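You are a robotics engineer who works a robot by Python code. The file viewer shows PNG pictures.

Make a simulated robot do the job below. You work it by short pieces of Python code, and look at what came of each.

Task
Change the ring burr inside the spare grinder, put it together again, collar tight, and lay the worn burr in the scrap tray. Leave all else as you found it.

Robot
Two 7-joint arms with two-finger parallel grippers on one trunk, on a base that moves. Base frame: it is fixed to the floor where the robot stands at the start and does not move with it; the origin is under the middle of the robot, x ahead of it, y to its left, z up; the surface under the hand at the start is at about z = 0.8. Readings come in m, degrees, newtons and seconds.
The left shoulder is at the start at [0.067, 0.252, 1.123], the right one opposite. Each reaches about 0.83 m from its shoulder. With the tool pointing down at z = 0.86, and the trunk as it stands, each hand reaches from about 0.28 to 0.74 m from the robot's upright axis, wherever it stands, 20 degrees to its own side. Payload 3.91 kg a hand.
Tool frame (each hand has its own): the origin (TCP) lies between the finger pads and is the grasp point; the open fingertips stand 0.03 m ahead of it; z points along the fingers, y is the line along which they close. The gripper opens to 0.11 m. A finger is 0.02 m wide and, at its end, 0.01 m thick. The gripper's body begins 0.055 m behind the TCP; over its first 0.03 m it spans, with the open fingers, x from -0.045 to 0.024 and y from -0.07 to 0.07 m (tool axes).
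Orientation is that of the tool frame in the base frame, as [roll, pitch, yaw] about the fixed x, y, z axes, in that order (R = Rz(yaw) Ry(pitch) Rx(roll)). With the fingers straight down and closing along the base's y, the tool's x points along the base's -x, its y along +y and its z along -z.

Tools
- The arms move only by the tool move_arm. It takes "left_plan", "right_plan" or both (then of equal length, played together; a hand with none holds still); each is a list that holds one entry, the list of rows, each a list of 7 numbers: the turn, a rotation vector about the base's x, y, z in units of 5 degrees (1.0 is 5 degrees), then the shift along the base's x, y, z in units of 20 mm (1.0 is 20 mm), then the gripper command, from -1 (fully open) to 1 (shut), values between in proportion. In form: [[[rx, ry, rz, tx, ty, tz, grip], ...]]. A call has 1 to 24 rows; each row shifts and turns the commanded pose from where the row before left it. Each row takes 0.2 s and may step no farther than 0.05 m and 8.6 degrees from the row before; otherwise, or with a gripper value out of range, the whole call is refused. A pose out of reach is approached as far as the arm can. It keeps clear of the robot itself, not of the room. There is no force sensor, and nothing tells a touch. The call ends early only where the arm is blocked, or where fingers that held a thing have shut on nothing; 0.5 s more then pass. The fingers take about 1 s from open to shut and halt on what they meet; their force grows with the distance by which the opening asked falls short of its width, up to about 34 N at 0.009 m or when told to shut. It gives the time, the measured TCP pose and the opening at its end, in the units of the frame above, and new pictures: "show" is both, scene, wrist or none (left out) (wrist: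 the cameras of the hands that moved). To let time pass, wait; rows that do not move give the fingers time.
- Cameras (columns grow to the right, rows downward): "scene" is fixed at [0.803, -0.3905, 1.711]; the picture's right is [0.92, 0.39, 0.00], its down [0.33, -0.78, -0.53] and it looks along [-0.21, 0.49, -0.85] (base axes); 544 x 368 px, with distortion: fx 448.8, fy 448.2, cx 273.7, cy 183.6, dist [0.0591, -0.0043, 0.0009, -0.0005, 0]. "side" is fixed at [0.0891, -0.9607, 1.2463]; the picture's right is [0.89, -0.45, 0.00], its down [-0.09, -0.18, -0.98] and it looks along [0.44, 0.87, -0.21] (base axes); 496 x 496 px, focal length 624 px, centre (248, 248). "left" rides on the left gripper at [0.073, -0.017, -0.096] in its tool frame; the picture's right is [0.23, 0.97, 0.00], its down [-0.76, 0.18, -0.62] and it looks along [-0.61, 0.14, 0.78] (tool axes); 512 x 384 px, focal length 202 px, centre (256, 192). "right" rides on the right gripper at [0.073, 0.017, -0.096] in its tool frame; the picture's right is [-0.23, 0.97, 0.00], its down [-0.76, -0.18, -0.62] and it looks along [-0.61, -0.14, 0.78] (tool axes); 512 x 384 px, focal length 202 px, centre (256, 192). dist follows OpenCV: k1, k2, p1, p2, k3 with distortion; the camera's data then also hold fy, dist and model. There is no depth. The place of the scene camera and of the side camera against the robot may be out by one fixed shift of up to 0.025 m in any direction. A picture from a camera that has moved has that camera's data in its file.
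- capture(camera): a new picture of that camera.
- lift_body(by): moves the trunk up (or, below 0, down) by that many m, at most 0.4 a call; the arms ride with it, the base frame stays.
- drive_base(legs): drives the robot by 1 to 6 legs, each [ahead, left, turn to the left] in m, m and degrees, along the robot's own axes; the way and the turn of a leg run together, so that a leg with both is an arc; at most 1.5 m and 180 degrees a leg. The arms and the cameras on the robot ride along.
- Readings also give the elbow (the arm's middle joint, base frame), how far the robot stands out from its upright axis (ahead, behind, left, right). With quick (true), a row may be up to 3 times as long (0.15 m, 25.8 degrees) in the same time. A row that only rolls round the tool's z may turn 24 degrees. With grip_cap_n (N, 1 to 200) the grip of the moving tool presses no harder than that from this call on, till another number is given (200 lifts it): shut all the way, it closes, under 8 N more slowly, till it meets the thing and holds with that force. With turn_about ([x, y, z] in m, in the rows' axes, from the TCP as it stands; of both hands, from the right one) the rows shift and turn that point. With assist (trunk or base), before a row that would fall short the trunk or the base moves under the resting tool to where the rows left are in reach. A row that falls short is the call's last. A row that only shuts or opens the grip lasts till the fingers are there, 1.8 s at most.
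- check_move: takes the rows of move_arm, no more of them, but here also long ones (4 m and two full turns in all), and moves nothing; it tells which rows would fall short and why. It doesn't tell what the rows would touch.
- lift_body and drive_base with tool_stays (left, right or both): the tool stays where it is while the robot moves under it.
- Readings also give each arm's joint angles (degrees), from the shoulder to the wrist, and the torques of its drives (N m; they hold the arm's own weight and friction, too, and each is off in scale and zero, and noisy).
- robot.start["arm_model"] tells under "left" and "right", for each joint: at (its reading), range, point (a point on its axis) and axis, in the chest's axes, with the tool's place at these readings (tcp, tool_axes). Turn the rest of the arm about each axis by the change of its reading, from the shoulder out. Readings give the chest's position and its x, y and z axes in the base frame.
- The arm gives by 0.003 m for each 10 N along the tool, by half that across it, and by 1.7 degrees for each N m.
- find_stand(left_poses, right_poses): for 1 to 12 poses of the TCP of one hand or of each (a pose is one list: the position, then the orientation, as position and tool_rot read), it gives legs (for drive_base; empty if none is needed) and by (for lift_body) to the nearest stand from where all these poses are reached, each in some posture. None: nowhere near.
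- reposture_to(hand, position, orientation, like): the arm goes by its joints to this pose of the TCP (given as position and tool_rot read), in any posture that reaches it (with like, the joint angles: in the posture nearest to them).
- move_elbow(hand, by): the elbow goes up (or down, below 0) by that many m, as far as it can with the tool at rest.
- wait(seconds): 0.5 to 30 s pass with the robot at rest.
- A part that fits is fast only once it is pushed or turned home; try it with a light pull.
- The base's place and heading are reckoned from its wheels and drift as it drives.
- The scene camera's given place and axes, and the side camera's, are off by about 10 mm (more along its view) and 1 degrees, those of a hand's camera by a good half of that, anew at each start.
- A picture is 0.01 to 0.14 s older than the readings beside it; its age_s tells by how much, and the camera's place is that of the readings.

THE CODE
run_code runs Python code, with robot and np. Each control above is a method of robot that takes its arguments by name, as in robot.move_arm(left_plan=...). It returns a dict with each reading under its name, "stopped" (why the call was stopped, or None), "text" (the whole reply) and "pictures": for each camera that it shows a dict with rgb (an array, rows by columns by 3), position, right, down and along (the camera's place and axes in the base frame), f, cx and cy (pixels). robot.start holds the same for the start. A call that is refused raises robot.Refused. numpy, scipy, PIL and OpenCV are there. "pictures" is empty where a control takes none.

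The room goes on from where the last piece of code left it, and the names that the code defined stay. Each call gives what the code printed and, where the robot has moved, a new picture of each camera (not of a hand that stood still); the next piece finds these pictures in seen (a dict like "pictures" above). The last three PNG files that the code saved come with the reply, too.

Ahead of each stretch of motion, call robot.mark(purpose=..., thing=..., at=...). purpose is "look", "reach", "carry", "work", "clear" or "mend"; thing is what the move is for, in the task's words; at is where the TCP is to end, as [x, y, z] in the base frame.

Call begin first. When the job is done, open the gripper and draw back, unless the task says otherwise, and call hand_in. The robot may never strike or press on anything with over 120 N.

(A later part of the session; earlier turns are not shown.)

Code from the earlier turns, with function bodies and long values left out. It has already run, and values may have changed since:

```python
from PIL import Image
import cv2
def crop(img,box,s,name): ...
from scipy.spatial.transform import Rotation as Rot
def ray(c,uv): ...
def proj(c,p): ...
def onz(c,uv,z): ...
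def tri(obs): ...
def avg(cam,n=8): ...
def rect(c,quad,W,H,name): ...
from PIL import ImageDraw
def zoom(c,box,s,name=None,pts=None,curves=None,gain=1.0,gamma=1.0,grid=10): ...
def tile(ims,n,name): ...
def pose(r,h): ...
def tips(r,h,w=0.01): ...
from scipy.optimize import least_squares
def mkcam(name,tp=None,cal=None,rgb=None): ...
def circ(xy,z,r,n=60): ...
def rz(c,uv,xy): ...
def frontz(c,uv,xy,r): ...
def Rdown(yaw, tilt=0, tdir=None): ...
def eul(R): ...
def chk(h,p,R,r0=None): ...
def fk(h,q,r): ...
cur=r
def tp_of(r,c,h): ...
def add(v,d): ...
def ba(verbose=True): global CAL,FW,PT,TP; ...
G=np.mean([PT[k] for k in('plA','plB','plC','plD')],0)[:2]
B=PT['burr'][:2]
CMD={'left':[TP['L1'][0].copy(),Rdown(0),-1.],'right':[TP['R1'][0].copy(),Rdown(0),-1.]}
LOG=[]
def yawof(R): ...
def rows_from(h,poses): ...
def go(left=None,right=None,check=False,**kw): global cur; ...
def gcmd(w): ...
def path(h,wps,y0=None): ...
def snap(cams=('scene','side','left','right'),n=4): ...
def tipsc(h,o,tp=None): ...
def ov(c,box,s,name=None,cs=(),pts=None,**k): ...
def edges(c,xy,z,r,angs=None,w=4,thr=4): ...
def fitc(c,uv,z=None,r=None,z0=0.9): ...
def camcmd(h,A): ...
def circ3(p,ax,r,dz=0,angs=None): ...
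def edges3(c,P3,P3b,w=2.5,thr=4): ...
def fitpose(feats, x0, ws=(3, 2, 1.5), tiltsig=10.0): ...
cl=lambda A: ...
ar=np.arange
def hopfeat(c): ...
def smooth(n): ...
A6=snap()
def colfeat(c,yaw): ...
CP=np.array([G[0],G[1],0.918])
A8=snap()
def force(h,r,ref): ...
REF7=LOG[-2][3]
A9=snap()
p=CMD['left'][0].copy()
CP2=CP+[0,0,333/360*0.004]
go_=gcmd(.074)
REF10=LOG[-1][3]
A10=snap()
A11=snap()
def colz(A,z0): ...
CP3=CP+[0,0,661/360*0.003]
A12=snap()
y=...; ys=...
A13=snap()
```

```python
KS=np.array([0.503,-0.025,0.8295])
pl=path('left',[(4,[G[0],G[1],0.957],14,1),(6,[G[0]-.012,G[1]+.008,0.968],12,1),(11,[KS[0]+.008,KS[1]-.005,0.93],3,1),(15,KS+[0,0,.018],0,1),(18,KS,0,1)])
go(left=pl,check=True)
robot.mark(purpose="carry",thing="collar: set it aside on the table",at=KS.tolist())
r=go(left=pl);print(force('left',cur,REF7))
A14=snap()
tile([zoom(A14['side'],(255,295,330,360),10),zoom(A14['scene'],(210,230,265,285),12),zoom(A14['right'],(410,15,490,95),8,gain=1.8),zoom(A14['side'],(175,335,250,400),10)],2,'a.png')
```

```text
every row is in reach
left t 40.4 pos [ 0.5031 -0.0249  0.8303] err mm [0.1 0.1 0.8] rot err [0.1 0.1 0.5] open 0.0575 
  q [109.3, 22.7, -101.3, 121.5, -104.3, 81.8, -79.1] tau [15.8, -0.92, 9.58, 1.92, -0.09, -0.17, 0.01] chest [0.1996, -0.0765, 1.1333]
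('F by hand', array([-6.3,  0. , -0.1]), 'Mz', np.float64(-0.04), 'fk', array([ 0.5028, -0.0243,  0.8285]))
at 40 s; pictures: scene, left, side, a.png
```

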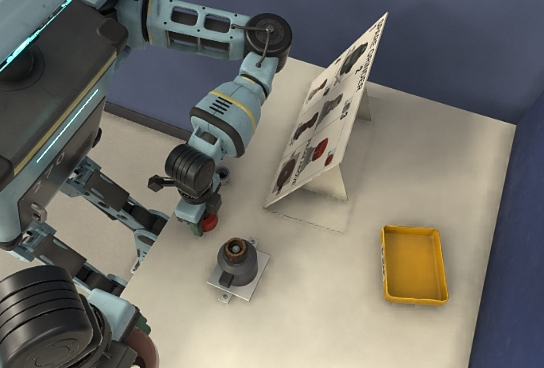

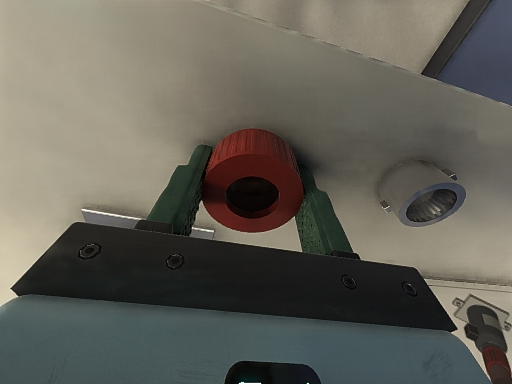

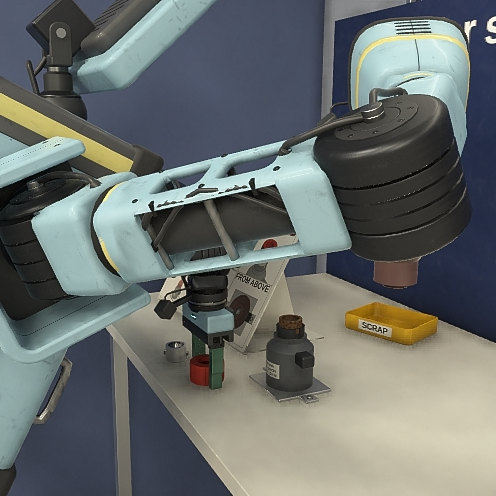

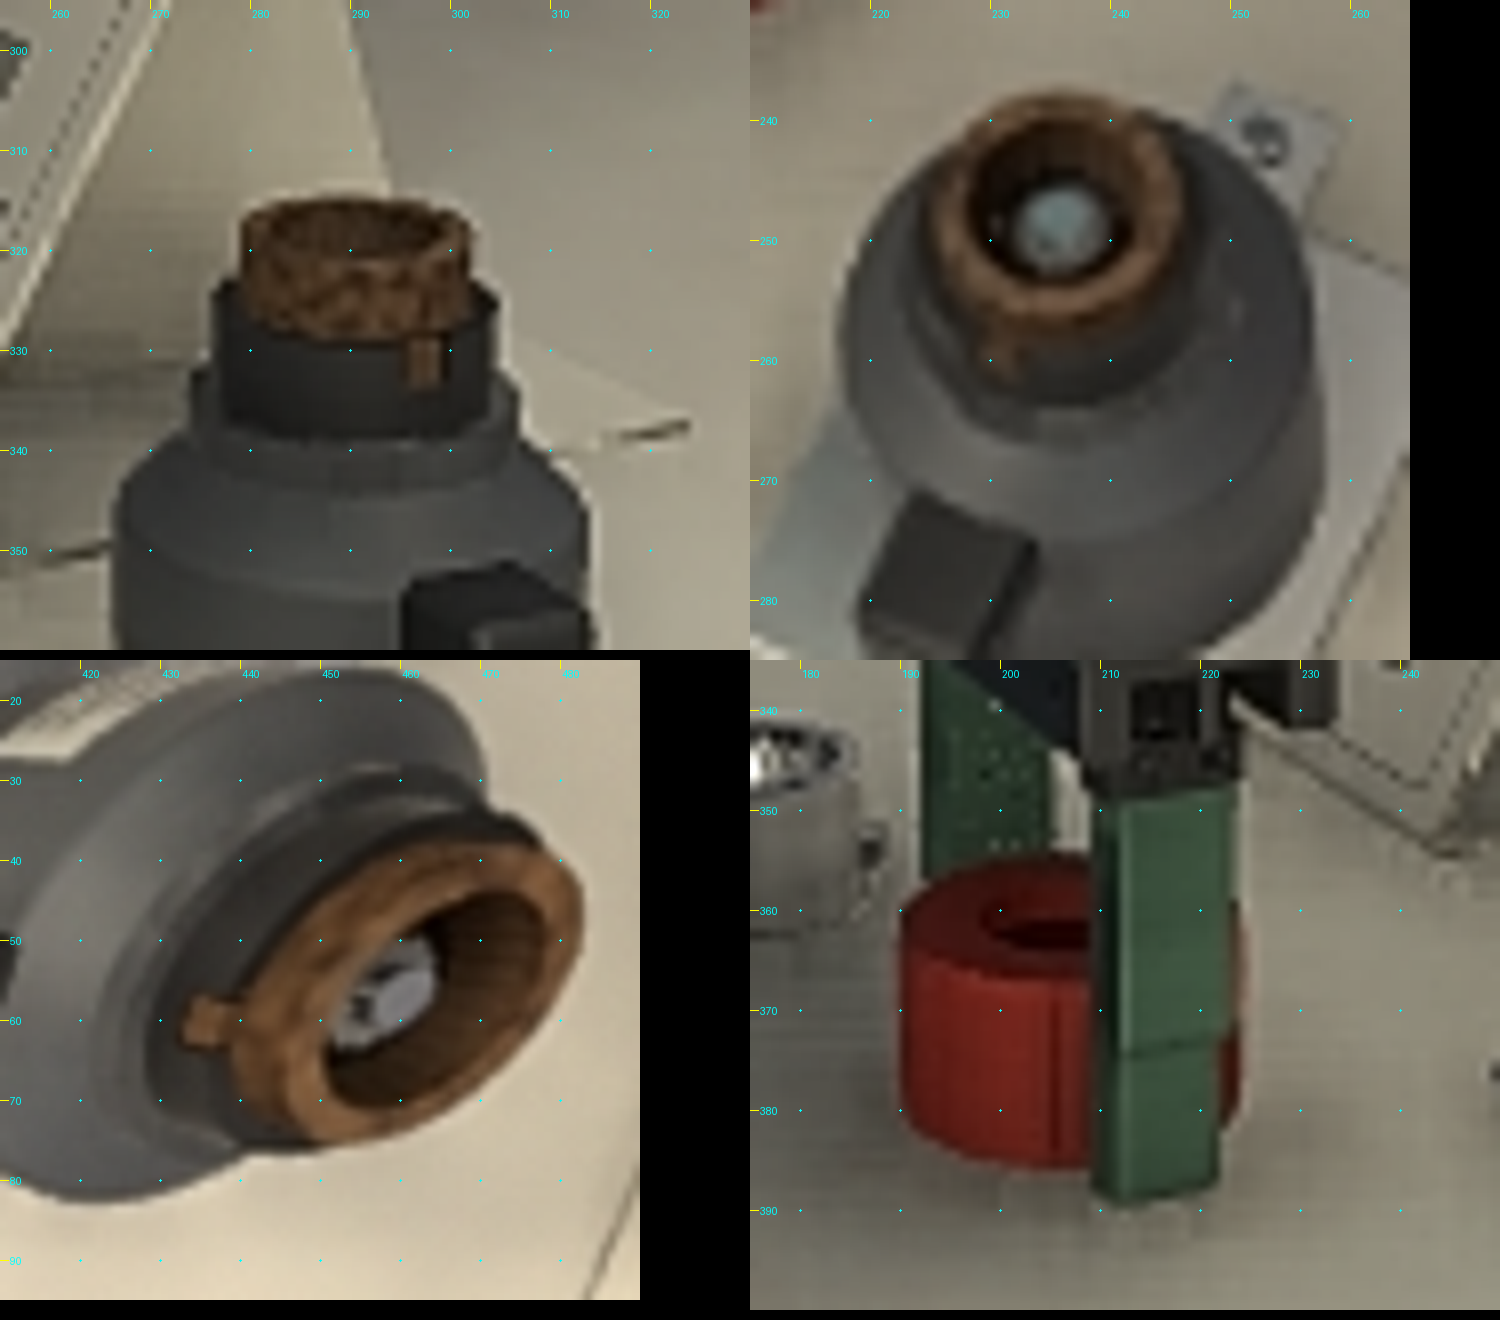

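```python
si=A14['side']
print('burr',rz(si,(279,320),G),rz(si,(302,320),G),'neck',rz(si,(276.2,327),G),rz(si,(304.7,327),G))
print('burr top',frontz(si,(290.5,321.7),G,.019),'neck top',frontz(si,(290.5,329.5),G,.0235),'neck bot',frontz(si,(290.5,338.7),G,.0235),'lug bot',frontz(si,(297.3,333.8),G,.023))
def angon(c,uv,xy,r):
    o,d=ray(c,uv); q=o[:2]-xy;a=d[:2]@d[:2];b=q@d[:2];t=(-b-np.sqrt(b*b-a*(q@q-r*r)))/a;p=o+t*d; return np.degrees(np.arctan2(p[1]-xy[1],p[0]-xy[0])),p[2]
print(angon(si,(297.4,331),G,.023))
w=fitpose([(si,.019,0,ar(0,120,6)),(A14['scene'],.019,0,ar(80,170,6)),(A14['scene'],.0138,0,ar(0,360,10)),(camcmd('right',A14),.019,0,ar(0,150,6)),(camcmd('right',A14),.0138,0,ar(0,360,10))],[G[0],G[1],.918,0,0],ws=(2,1.5),tiltsig=.05)
c=camcmd('left',A14)
nb=fitpose([(c,.019,0,ar(0,360,8)),(c,.0138,0,ar(0,360,8))],[B[0],B[1],.8264,0,0],tiltsig=.05)
def lugs(xy,ztop,ang,ax=None):
    a=np.radians(ang);u=np.array([np.cos(a),np.sin(a),0]);v=np.array([-u[1],u[0],0]);o=np.r_[xy,ztop];out=[]
    for s in(1,-1):
        out.append(np.array([o+s*u*rr+v*ww+[0,0,dz] for rr,ww,dz in[(.019,.003,-.012),(.023,.003,-.012),(.023,.003,-.019),(.023,-.003,-.019),(.023,-.003,-.012),(.023,.003,-.012),(.023,-.003,-.012),(.019,-.003,-.012)]]))
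    return out
tile([zoom(c,(370,150,475,235),8,gain=1.5),ov(c,(370,150,475,235),8,None,[circ(nb,nb[2],.019),circ(nb,nb[2],.0138),circ(nb,nb[2]-.028,.019)]+lugs(nb[:2],nb[2],-37),gain=1.5)],2,'a.png')
```

```text
burr [0.0191 0.913 ] [-0.019   0.9143] neck [0.0235 0.9007] [-0.0238  0.9024]
burr top 0.917 neck top 0.9052 neck bot 0.8894 lug bot 0.8969
(np.float64(-91.00205018100561), np.float64(0.9017343468547617))
centre [ 0.6215 -0.0987  0.9168] tilt [-0.0001 -0.0001] med res 0.36
centre [0.4896 0.0876 0.8293] tilt [ 0.0003 -0.0002] med res 0.31
at 40 s; pictures: a.png
```

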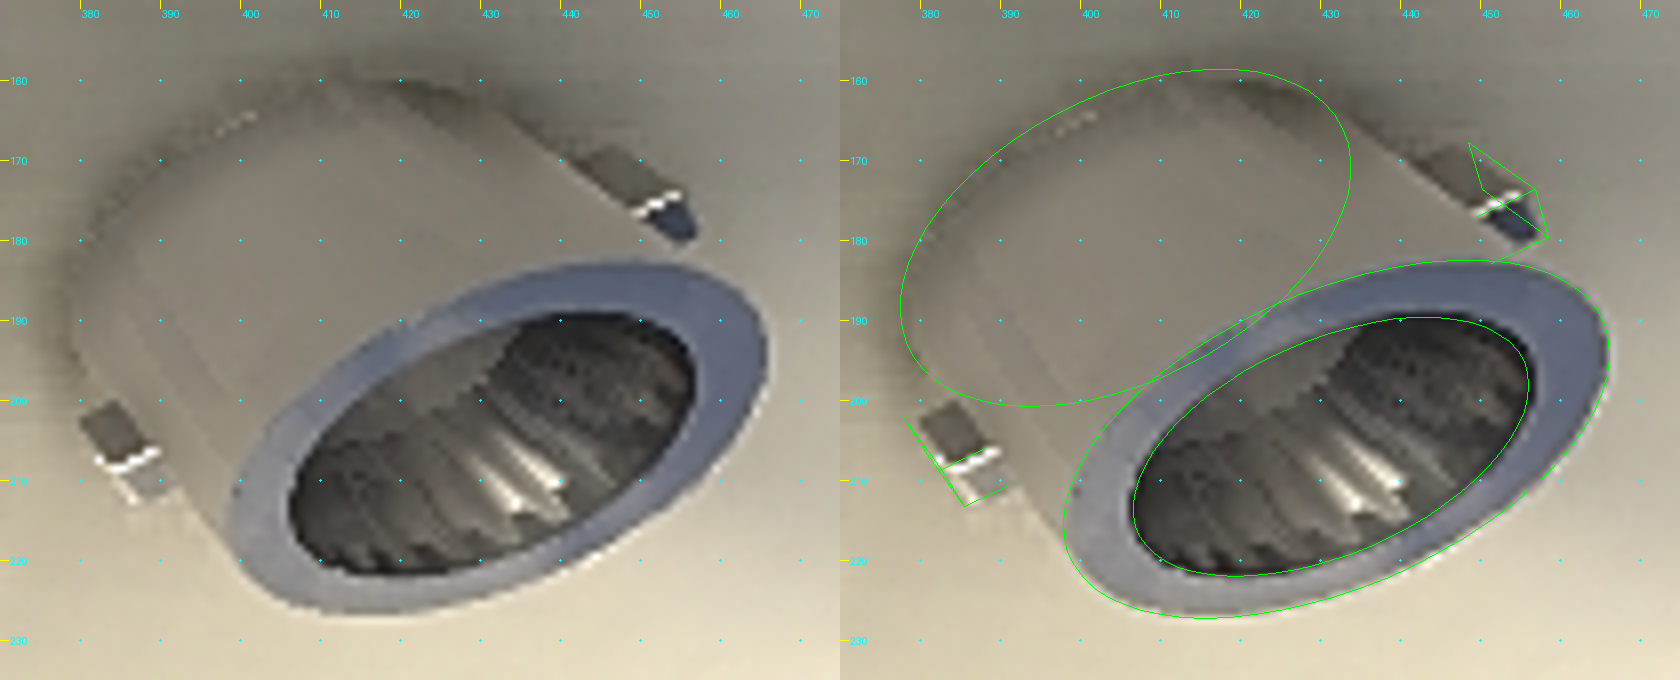

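```python
WP=np.array([G[0],G[1],0.9372])
robot.mark(purpose="clear",thing="collar",at=(KS+[0,0,.06]).tolist())
r=go(left=[(KS,Rdown(0),gcmd(.07))])
robot.mark(purpose="reach",thing="worn burr",at=WP.tolist())
pl=path('left',[(4,KS+[0,0,.065],0,gcmd(.07)),(7,[.535,-.047,.955],0,gcmd(.065)),(11,[G[0]-.002,G[1]+.001,.966],0,gcmd(.058)),(14,WP,0,gcmd(.055))])
r=go(left=pl)
A15=snap();c=camcmd('left',A15)
def burrfeat(c,yaw): return [(c,.0186,0,yaw+ar(-100,101,6)),(c,.0139,0,ar(0,360,8))]
w=fitpose(burrfeat(c,0),[G[0],G[1],.917,0,0],tiltsig=.05)
tile([ov(c,(190,120,320,220),6,None,[circ(G,.917,.0186),circ(G,.917,.0139),circ(G,.905,.0235)]+lugs(G,.917,-91.7),gain=1.5),zoom(A15['side'],(255,295,330,360),10)],2,'a.png')
```

```text
left t 40.9 pos [ 0.5032 -0.025   0.8303] err mm [0.2 0.  0.8] rot err [ 0.   0.1 -0.3] open 0.0698 
  q [109.4, 22.7, -101.4, 121.5, -104.4, 81.8, -79.6] tau [15.93, -1.27, 7.83, 0.84, -0.03, 0.14, 0.09] chest [0.1996, -0.0765, 1.1333]
left t 44.1 pos [ 0.622  -0.1014  0.9378] err mm [ 0.2 -2.2  0.6] rot err [-0.2  0.  -0. ] open 0.0565 
  q [119.0, 8.9, -90.6, 91.0, -89.0, 89.4, -98.1] tau [18.92, -0.52, 8.99, -0.44, -0.2, -0.09, 0.01] chest [0.1993, -0.0756, 1.133]
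centre [ 0.6174 -0.0985  0.9221] tilt [0.0004 0.0001] med res 0.2
at 44 s; pictures: scene, left, side, a.png
```

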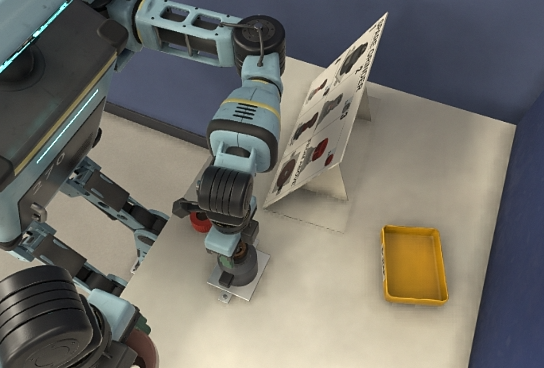

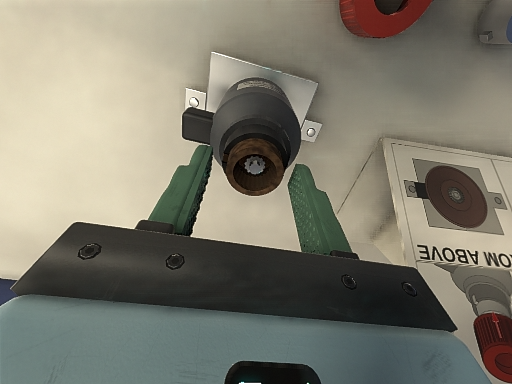

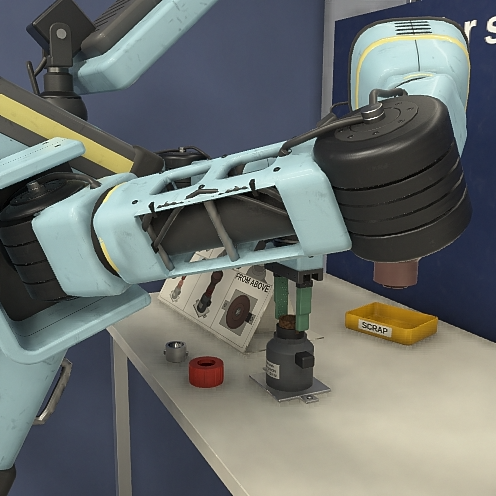

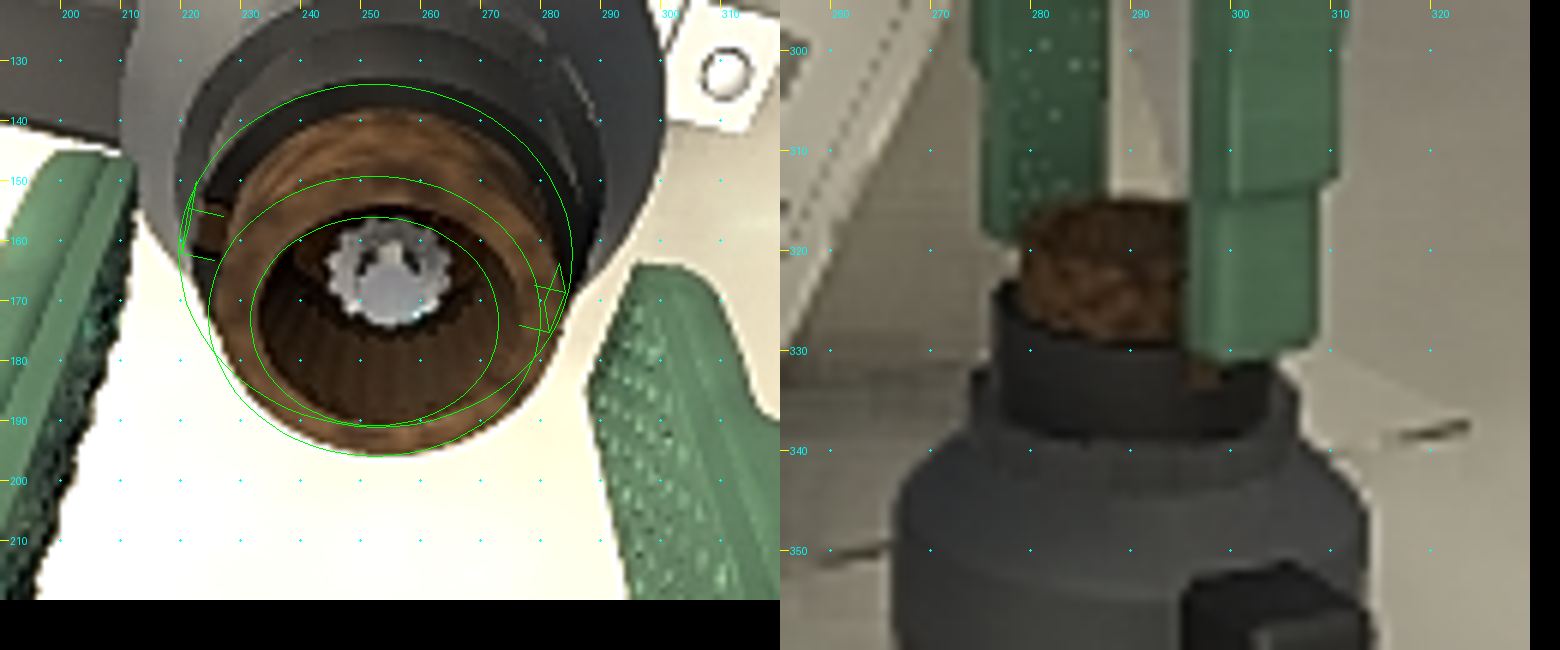

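```python
print(proj(A15['side'],tipsc('left',.0565)))
def pnp(h,obs,tp0):
    def res(x):
        c=mkcam(h,(tp0[0]+x[:3],Rot.from_rotvec(x[3:]).as_matrix()@tp0[1]))
        return np.r_[np.concatenate([(proj(c,PT[n])[0]-uv)/.3 for n,uv in obs.items()]),x[:3]/.002,x[3:]/np.radians(.15)]
    s=least_squares(res,np.zeros(6),x_scale=.01);return s.x[:3]*1000,np.degrees(s.x[3:])
def burrfeat(c,yaw): return [(c,.019,0,yaw+ar(-100,101,6)),(c,.0144,0,ar(0,360,8))]
w=fitpose(burrfeat(c,0),[G[0],G[1],.917,0,0],tiltsig=.05)
e=edges(c,G,.917,.019,ar(-80,81,5));print(fitc(c,e,z=.917))
e=edges(c,G,.917,.0144,ar(0,360,8),w=2.5);print(fitc(c,e,z=.917))
ov(A15['side'],(255,295,330,360),12,'a.png',[circ(G,.905,.0235)],tipsc('left',.0565))
```

```text
[[294.3775 329.5888]
 [304.3635 327.9023]
 [277.0511 319.5655]
 [286.715  318.0365]]
centre [ 0.6194 -0.098   0.919 ] tilt [ 0.0006 -0.0001] med res 0.17
(array([ 0.6205, -0.0979,  0.917 ,  0.0194]), 0.13)
(array([ 0.6208, -0.0977,  0.917 ,  0.0146]), 0.11)
at 44 s; pictures: a.png
```

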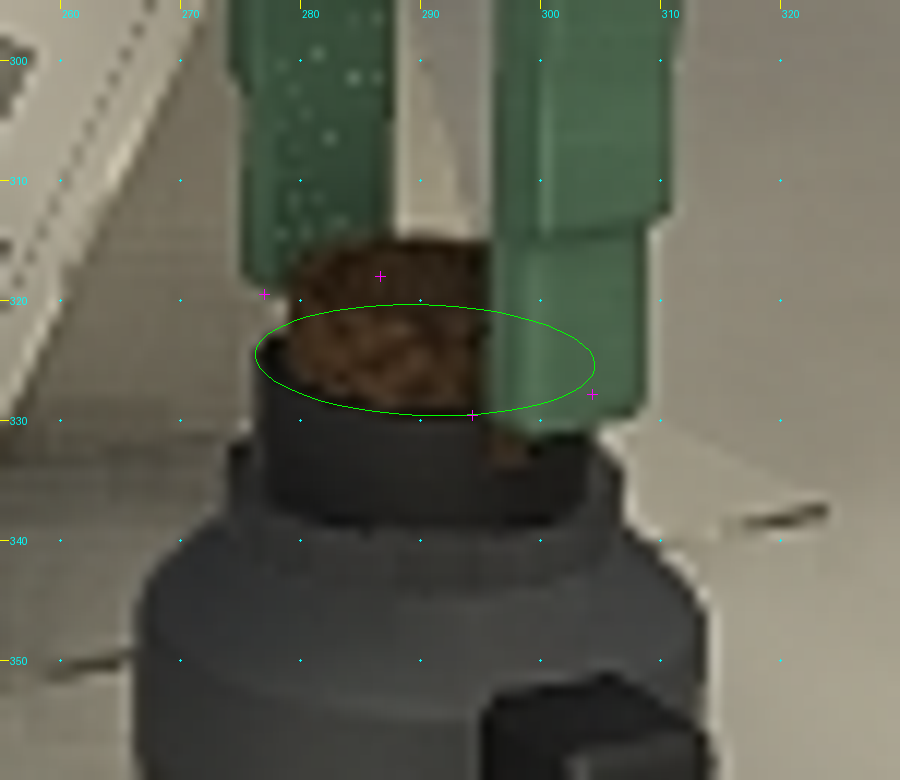

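```python
WP2=WP+[-.0008,.001,0]
r=go(left=[(WP2,Rdown(0),gcmd(.046)),(WP2,Rdown(0),1.)])
A16=snap();c=camcmd('left',A16);w16=fitpose(burrfeat(c,0),[G[0],G[1],.917,0,0],tiltsig=.05)
robot.mark(purpose="carry",thing="worn burr: out of the grinder",at=[0.505,-0.20,0.847])
r=go(left=path('left',[(6,WP2+[0,0,.026],0,1)]));print(force('left',cur,REF7))
A17=snap();c=camcmd('left',A17);w17=fitpose(burrfeat(c,0),w16+[0,0,.026,0,0],tiltsig=.05)
tile([zoom(A['left'],(190,110,320,220),5,gain=1.5) for A in(A16,A17)]+[zoom(A['side'],(255,285,330,350),9) for A in(A16,A17)],2,'a.png')
```

```text
left t 44.7 pos [ 0.6225 -0.0997  0.9373] err mm [ 1.5 -1.5  0.1] rot err [-0.1  0.  -0. ] open 0.0379 
  q [118.9, 9.2, -90.6, 91.4, -89.0, 89.4, -98.0] tau [18.33, -1.3, 9.51, -0.44, -0.02, -0.04, 0.04] chest [0.1992, -0.0757, 1.133]
centre [ 0.6197 -0.0982  0.9186] tilt [0.0007 0.0001] med res 0.19
left t 46.3 pos [ 0.6211 -0.0984  0.9633] err mm [ 0.1 -0.2  0.1] rot err [-0.2  0.  -0. ] open 0.0379 
  q [121.1, 9.3, -88.7, 91.5, -86.9, 91.6, -97.9] tau [19.11, -0.74, 9.72, -0.55, -0.07, -0.01, 0.01] chest [0.1993, -0.0757, 1.133]
('F by hand', array([ 1.6, -1.5,  0.2]), 'Mz', np.float64(-0.04), 'fk', array([ 0.6214, -0.0984,  0.9629]))
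centre [ 0.6198 -0.0982  0.9444] tilt [0.0003 0.0001] med res 0.18
at 46 s; pictures: scene, left, side, a.png
```

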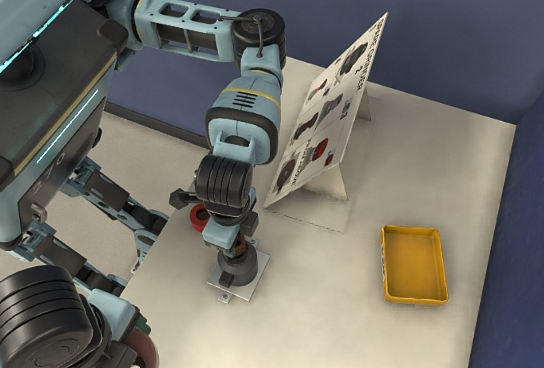

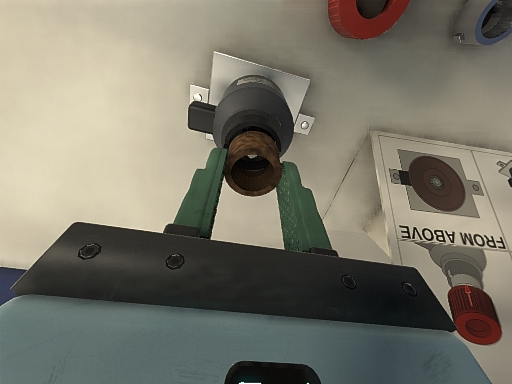

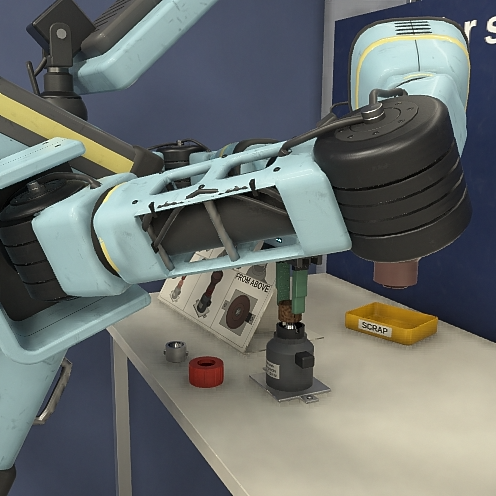

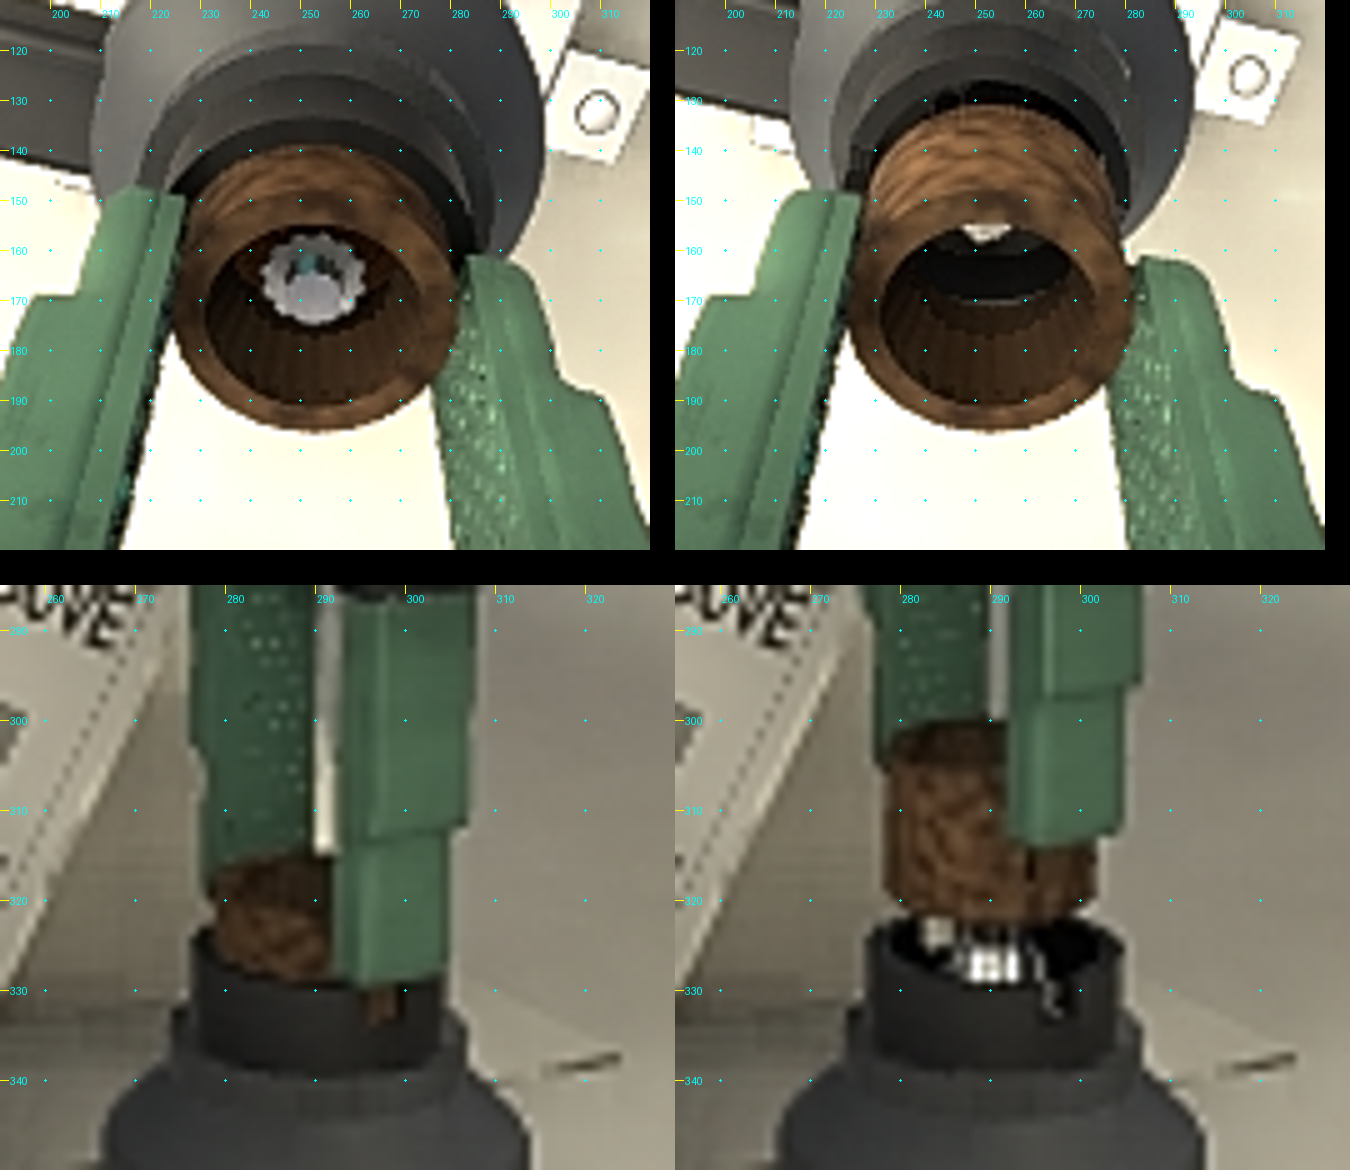

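```python
WS=np.array([0.505,-0.185,0.846])
pl=path('left',[(2,[G[0]-.004,G[1]-.001,0.977],0,1),(7,[WS[0]+.012,WS[1]+.008,0.94],-15,1),(11,WS+[0,0,.018],-20,1),(14,WS,-20,1)])
t=robot.check_move(left_plan=[rows_from('left',pl)])['text'];print(t)
if 'every row' in t:
    r=go(left=pl)
    A18=snap();c=camcmd('left',A18);w18=fitpose(burrfeat(c,-20),np.r_[WS[:2],.826,0,0],tiltsig=.05)
    tile([zoom(A18['side'],(255,295,330,360),10),zoom(A18['scene'],(210,230,265,285),12),zoom(A18['right'],(410,15,490,95),8,gain=2.5),zoom(A18['side'],(215,365,290,430),10)],2,'a.png')
```

```text
every row is in reach
left t 49.5 pos [ 0.5067 -0.1876  0.8463] err mm [ 1.7 -2.6  0.3] rot err [-0.1  0.   0.3] open 0.0379 
  q [111.6, -5.4, -99.4, 96.2, -97.2, 81.9, -97.2] tau [14.29, -1.28, 7.99, 1.07, -0.13, -0.18, 0.01] chest [0.1988, -0.0757, 1.1338]
centre [ 0.5039 -0.1845  0.8272] tilt [0.0002 0.0002] med res 0.22
at 50 s; pictures: scene, left, side, a.png
```

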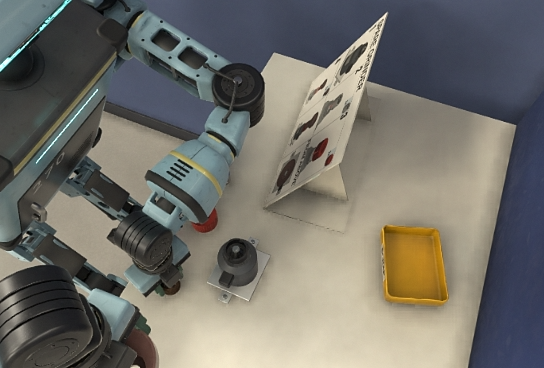

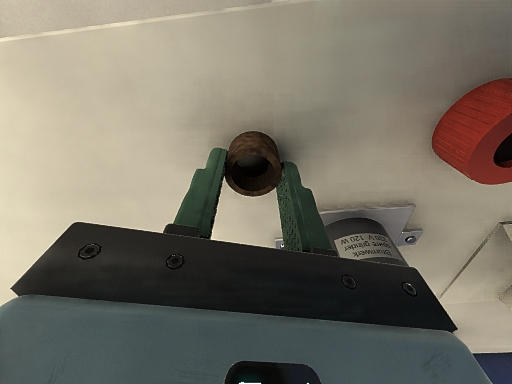

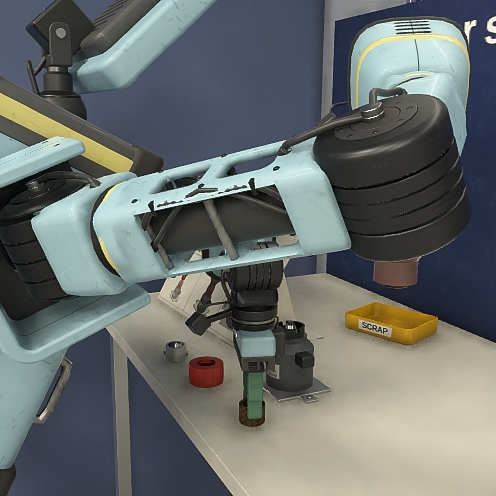

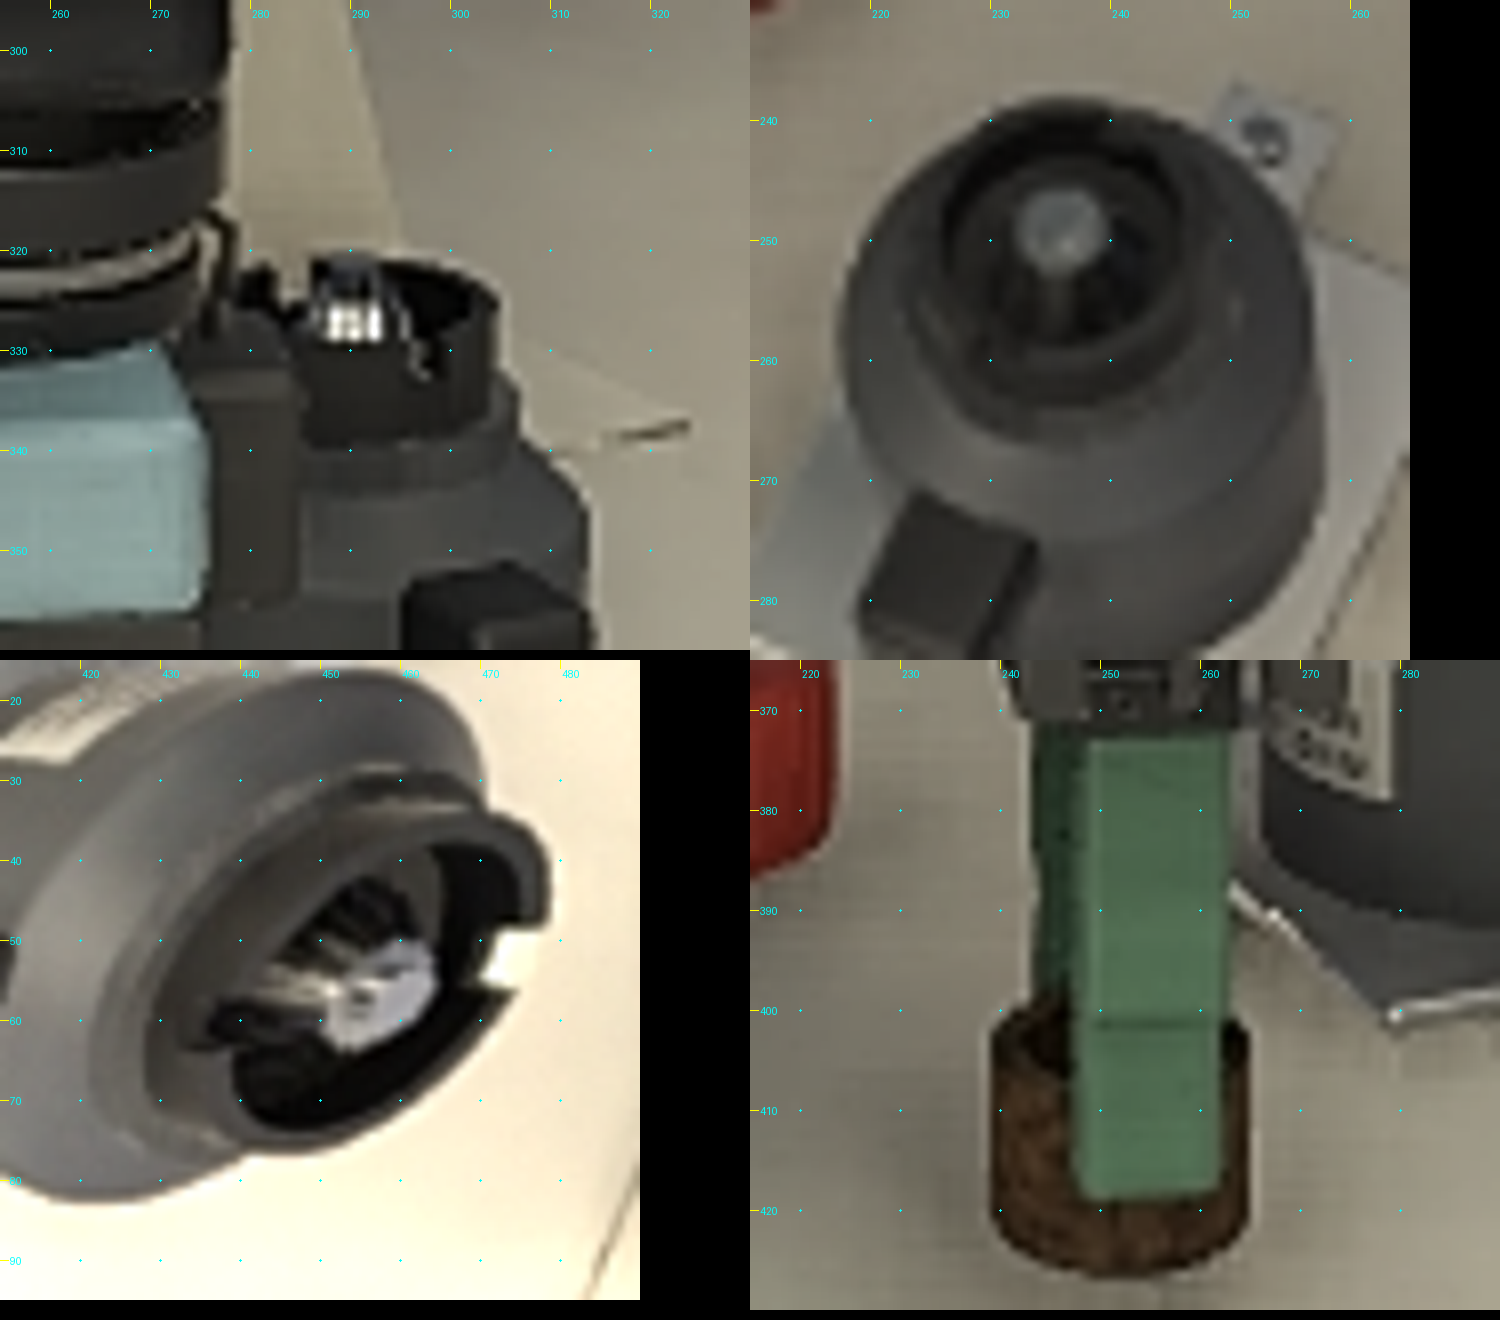

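```python
robot.mark(purpose="clear",thing="worn burr",at=(WS+[0,0,.04]).tolist())
r=go(left=[(WS,Rdown(-20),gcmd(.054))])
NP=np.array([B[0]-.0003,B[1],0.8467])
robot.mark(purpose="reach",thing="new ring burr",at=NP.tolist())
g=gcmd(.056)
pl=path('left',[(3,WS+[0,.004,.04],-19,g),(8,[.497,-.045,.91],-12,g),(13,NP+[0,-.003,.038],-5,g),(16,NP,-5,g)])
r=go(left=pl)
A19=snap();c=camcmd('left',A19);w19=fitpose(burrfeat(c,-5),np.r_[B,.8264,0,0],tiltsig=.05)
inh=lambda w,tp:np.round(tp[1].T@(w[:3]-tp[0])*1000,2)
print(inh(w16,(WP2,Rdown(0))),inh(w19,CMD['left']))
tile([ov(c,(190,120,320,220),6,None,[circ(w19,w19[2],.019),circ(w19,w19[2],.0144)]+lugs(w19[:2],w19[2],-37),gain=1.3),zoom(A19['side'],(140,315,215,380),10)],2,'a.png')
```

```text
left t 50.1 pos [ 0.5054 -0.1859  0.8472] err mm [ 0.4 -0.9  1.2] rot err [-0.1  0.   0.3] open 0.0536 
  q [111.6, -5.4, -99.5, 96.2, -97.3, 81.8, -97.2] tau [16.27, -2.08, 8.96, 0.23, -0.09, 0.01, 0.09] chest [0.199, -0.0759, 1.1338]
left t 53.7 pos [0.4902 0.0935 0.846 ] err mm [ 0.2  1.2 -0.7] rot err [-0.3  0.2  0.2] open 0.0567 
  q [111.9, 46.1, -102.4, 135.5, -104.9, 81.2, -94.1] tau [13.5, -0.46, 7.58, 1.48, -0.16, -0.05, 0.0] chest [0.1991, -0.0759, 1.1333]
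centre [0.4889 0.091  0.8285] tilt [-0.0002  0.0005] med res 0.2
[ 1.29  0.05 18.64] [ 0.95 -1.41 18.24]
at 54 s; pictures: scene, left, side, a.png
```

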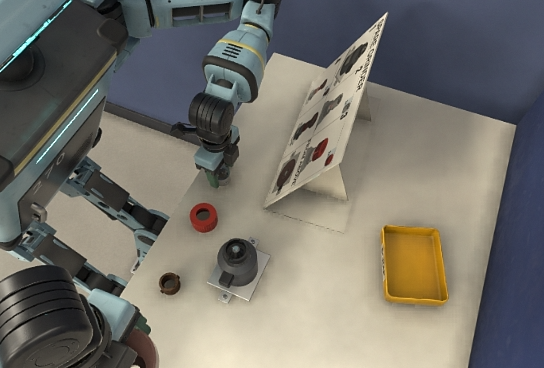

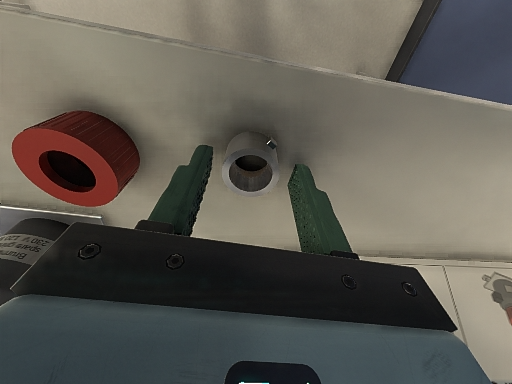

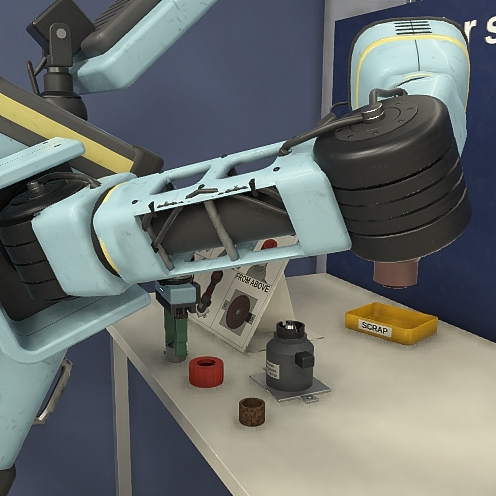

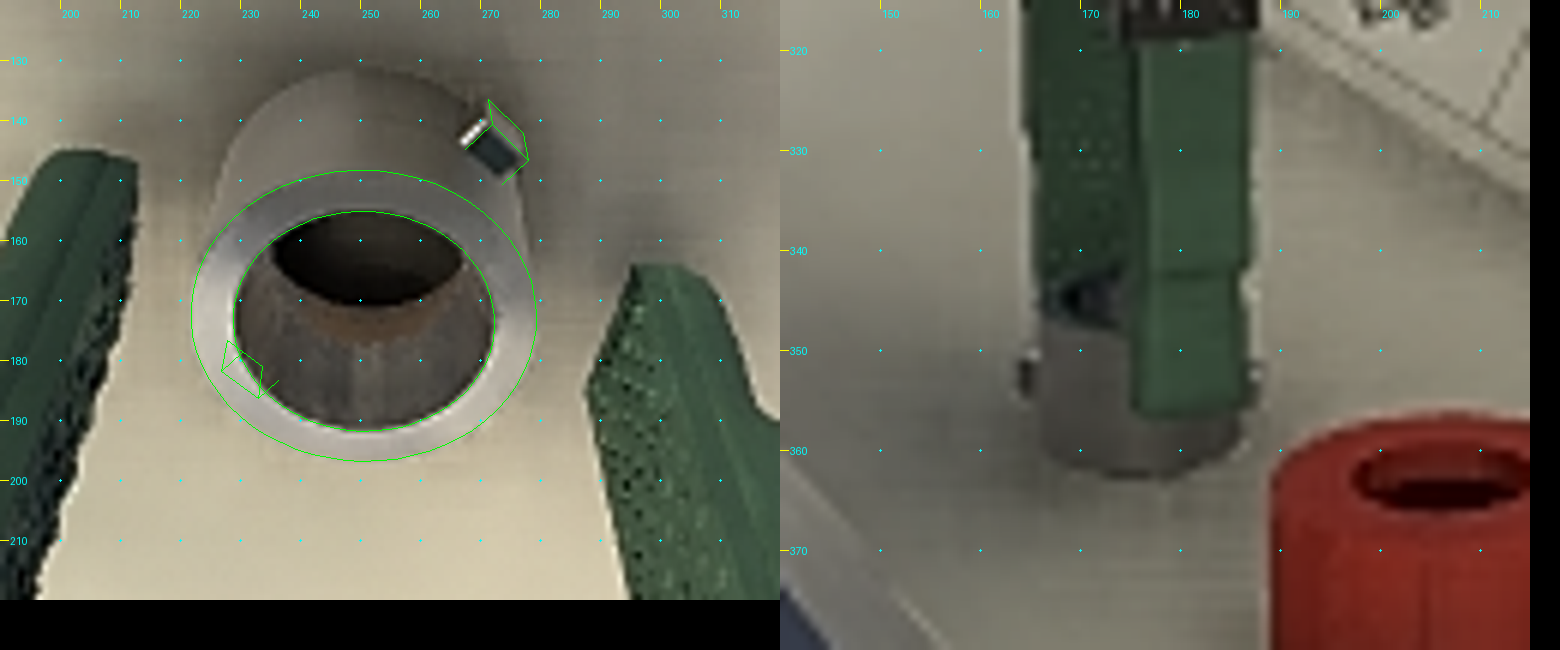

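```python
NP2=NP+[0,-.0016,.0005]
r=go(left=[(NP2,Rdown(-5),gcmd(.047)),(NP2,Rdown(-5),1.)])
A20=snap(n=8);c=camcmd('left',A20);w20=fitpose(burrfeat(c,-5),np.r_[B,.8264,0,0],tiltsig=.05)
print(inh(w20,CMD['left']))
def polar(c,xy,z,a0,a1,r0,r1,gain=1.3):
    a=np.radians(np.linspace(a0,a1,(a1-a0)*15+1));rr=np.linspace(r1,r0,400)
    aa,RR=np.meshgrid(a,rr);u=proj(c,np.stack([xy[0]+RR*np.cos(aa),xy[1]+RR*np.sin(aa),np.full(aa.shape,z)],-1).reshape(-1,3)).reshape(*aa.shape,2)-.5
    o=cv2.remap(c['rgb'].astype(np.float32),u[...,0].astype(np.float32),u[...,1].astype(np.float32),cv2.INTER_CUBIC)
    im=Image.fromarray(np.clip(o*gain,0,255).astype(np.uint8));d=ImageDraw.Draw(im)
    for t in range(a0,a1+1,5): d.line([((t-a0)*15,0),((t-a0)*15,400)],fill=(0,120,120));d.text(((t-a0)*15+2,2),str(t),fill=(255,255,0))
    return im
tile([ov(c,(190,120,320,220),7,None,[circ(w20,w20[2],.019),circ(w20,w20[2],.0144)],gain=1.3),polar(c,w20[:2],w20[2]-.012,115,175,.016,.026),polar(camcmd('left',A20) and mkcam('left',(WP,Rdown(0)),rgb=A15['left']['rgb']),[.6194,-.098],.919-.012,-120,-60,.016,.026,2.5)],2,'a.png')
print('plate yaw',np.degrees(np.arctan2(*(PT['scrR']-PT['scrL'])[[1,0]])),np.degrees(np.arctan2(*(PT['plA']+PT['plB']-PT['plC']-PT['plD'])[[1,0]])))
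```

```text
left t 54.4 pos [0.4897 0.0916 0.8476] err mm [-0.3  0.9  0.4] rot err [-0.3  0.2  0.2] open 0.0379 
  q [111.9, 45.8, -102.3, 135.4, -104.8, 81.3, -93.7] tau [12.77, -0.07, 7.35, 1.41, -0.04, 0.02, 0.1] chest [0.1991, -0.0758, 1.1333]
centre [0.4894 0.0907 0.8284] tilt [-0.     -0.0003] med res 0.2
[ 0.57  0.   18.83]
plate yaw -91.57709959538492 -91.60468139470379
at 54 s; pictures: scene, left, side, a.png
```

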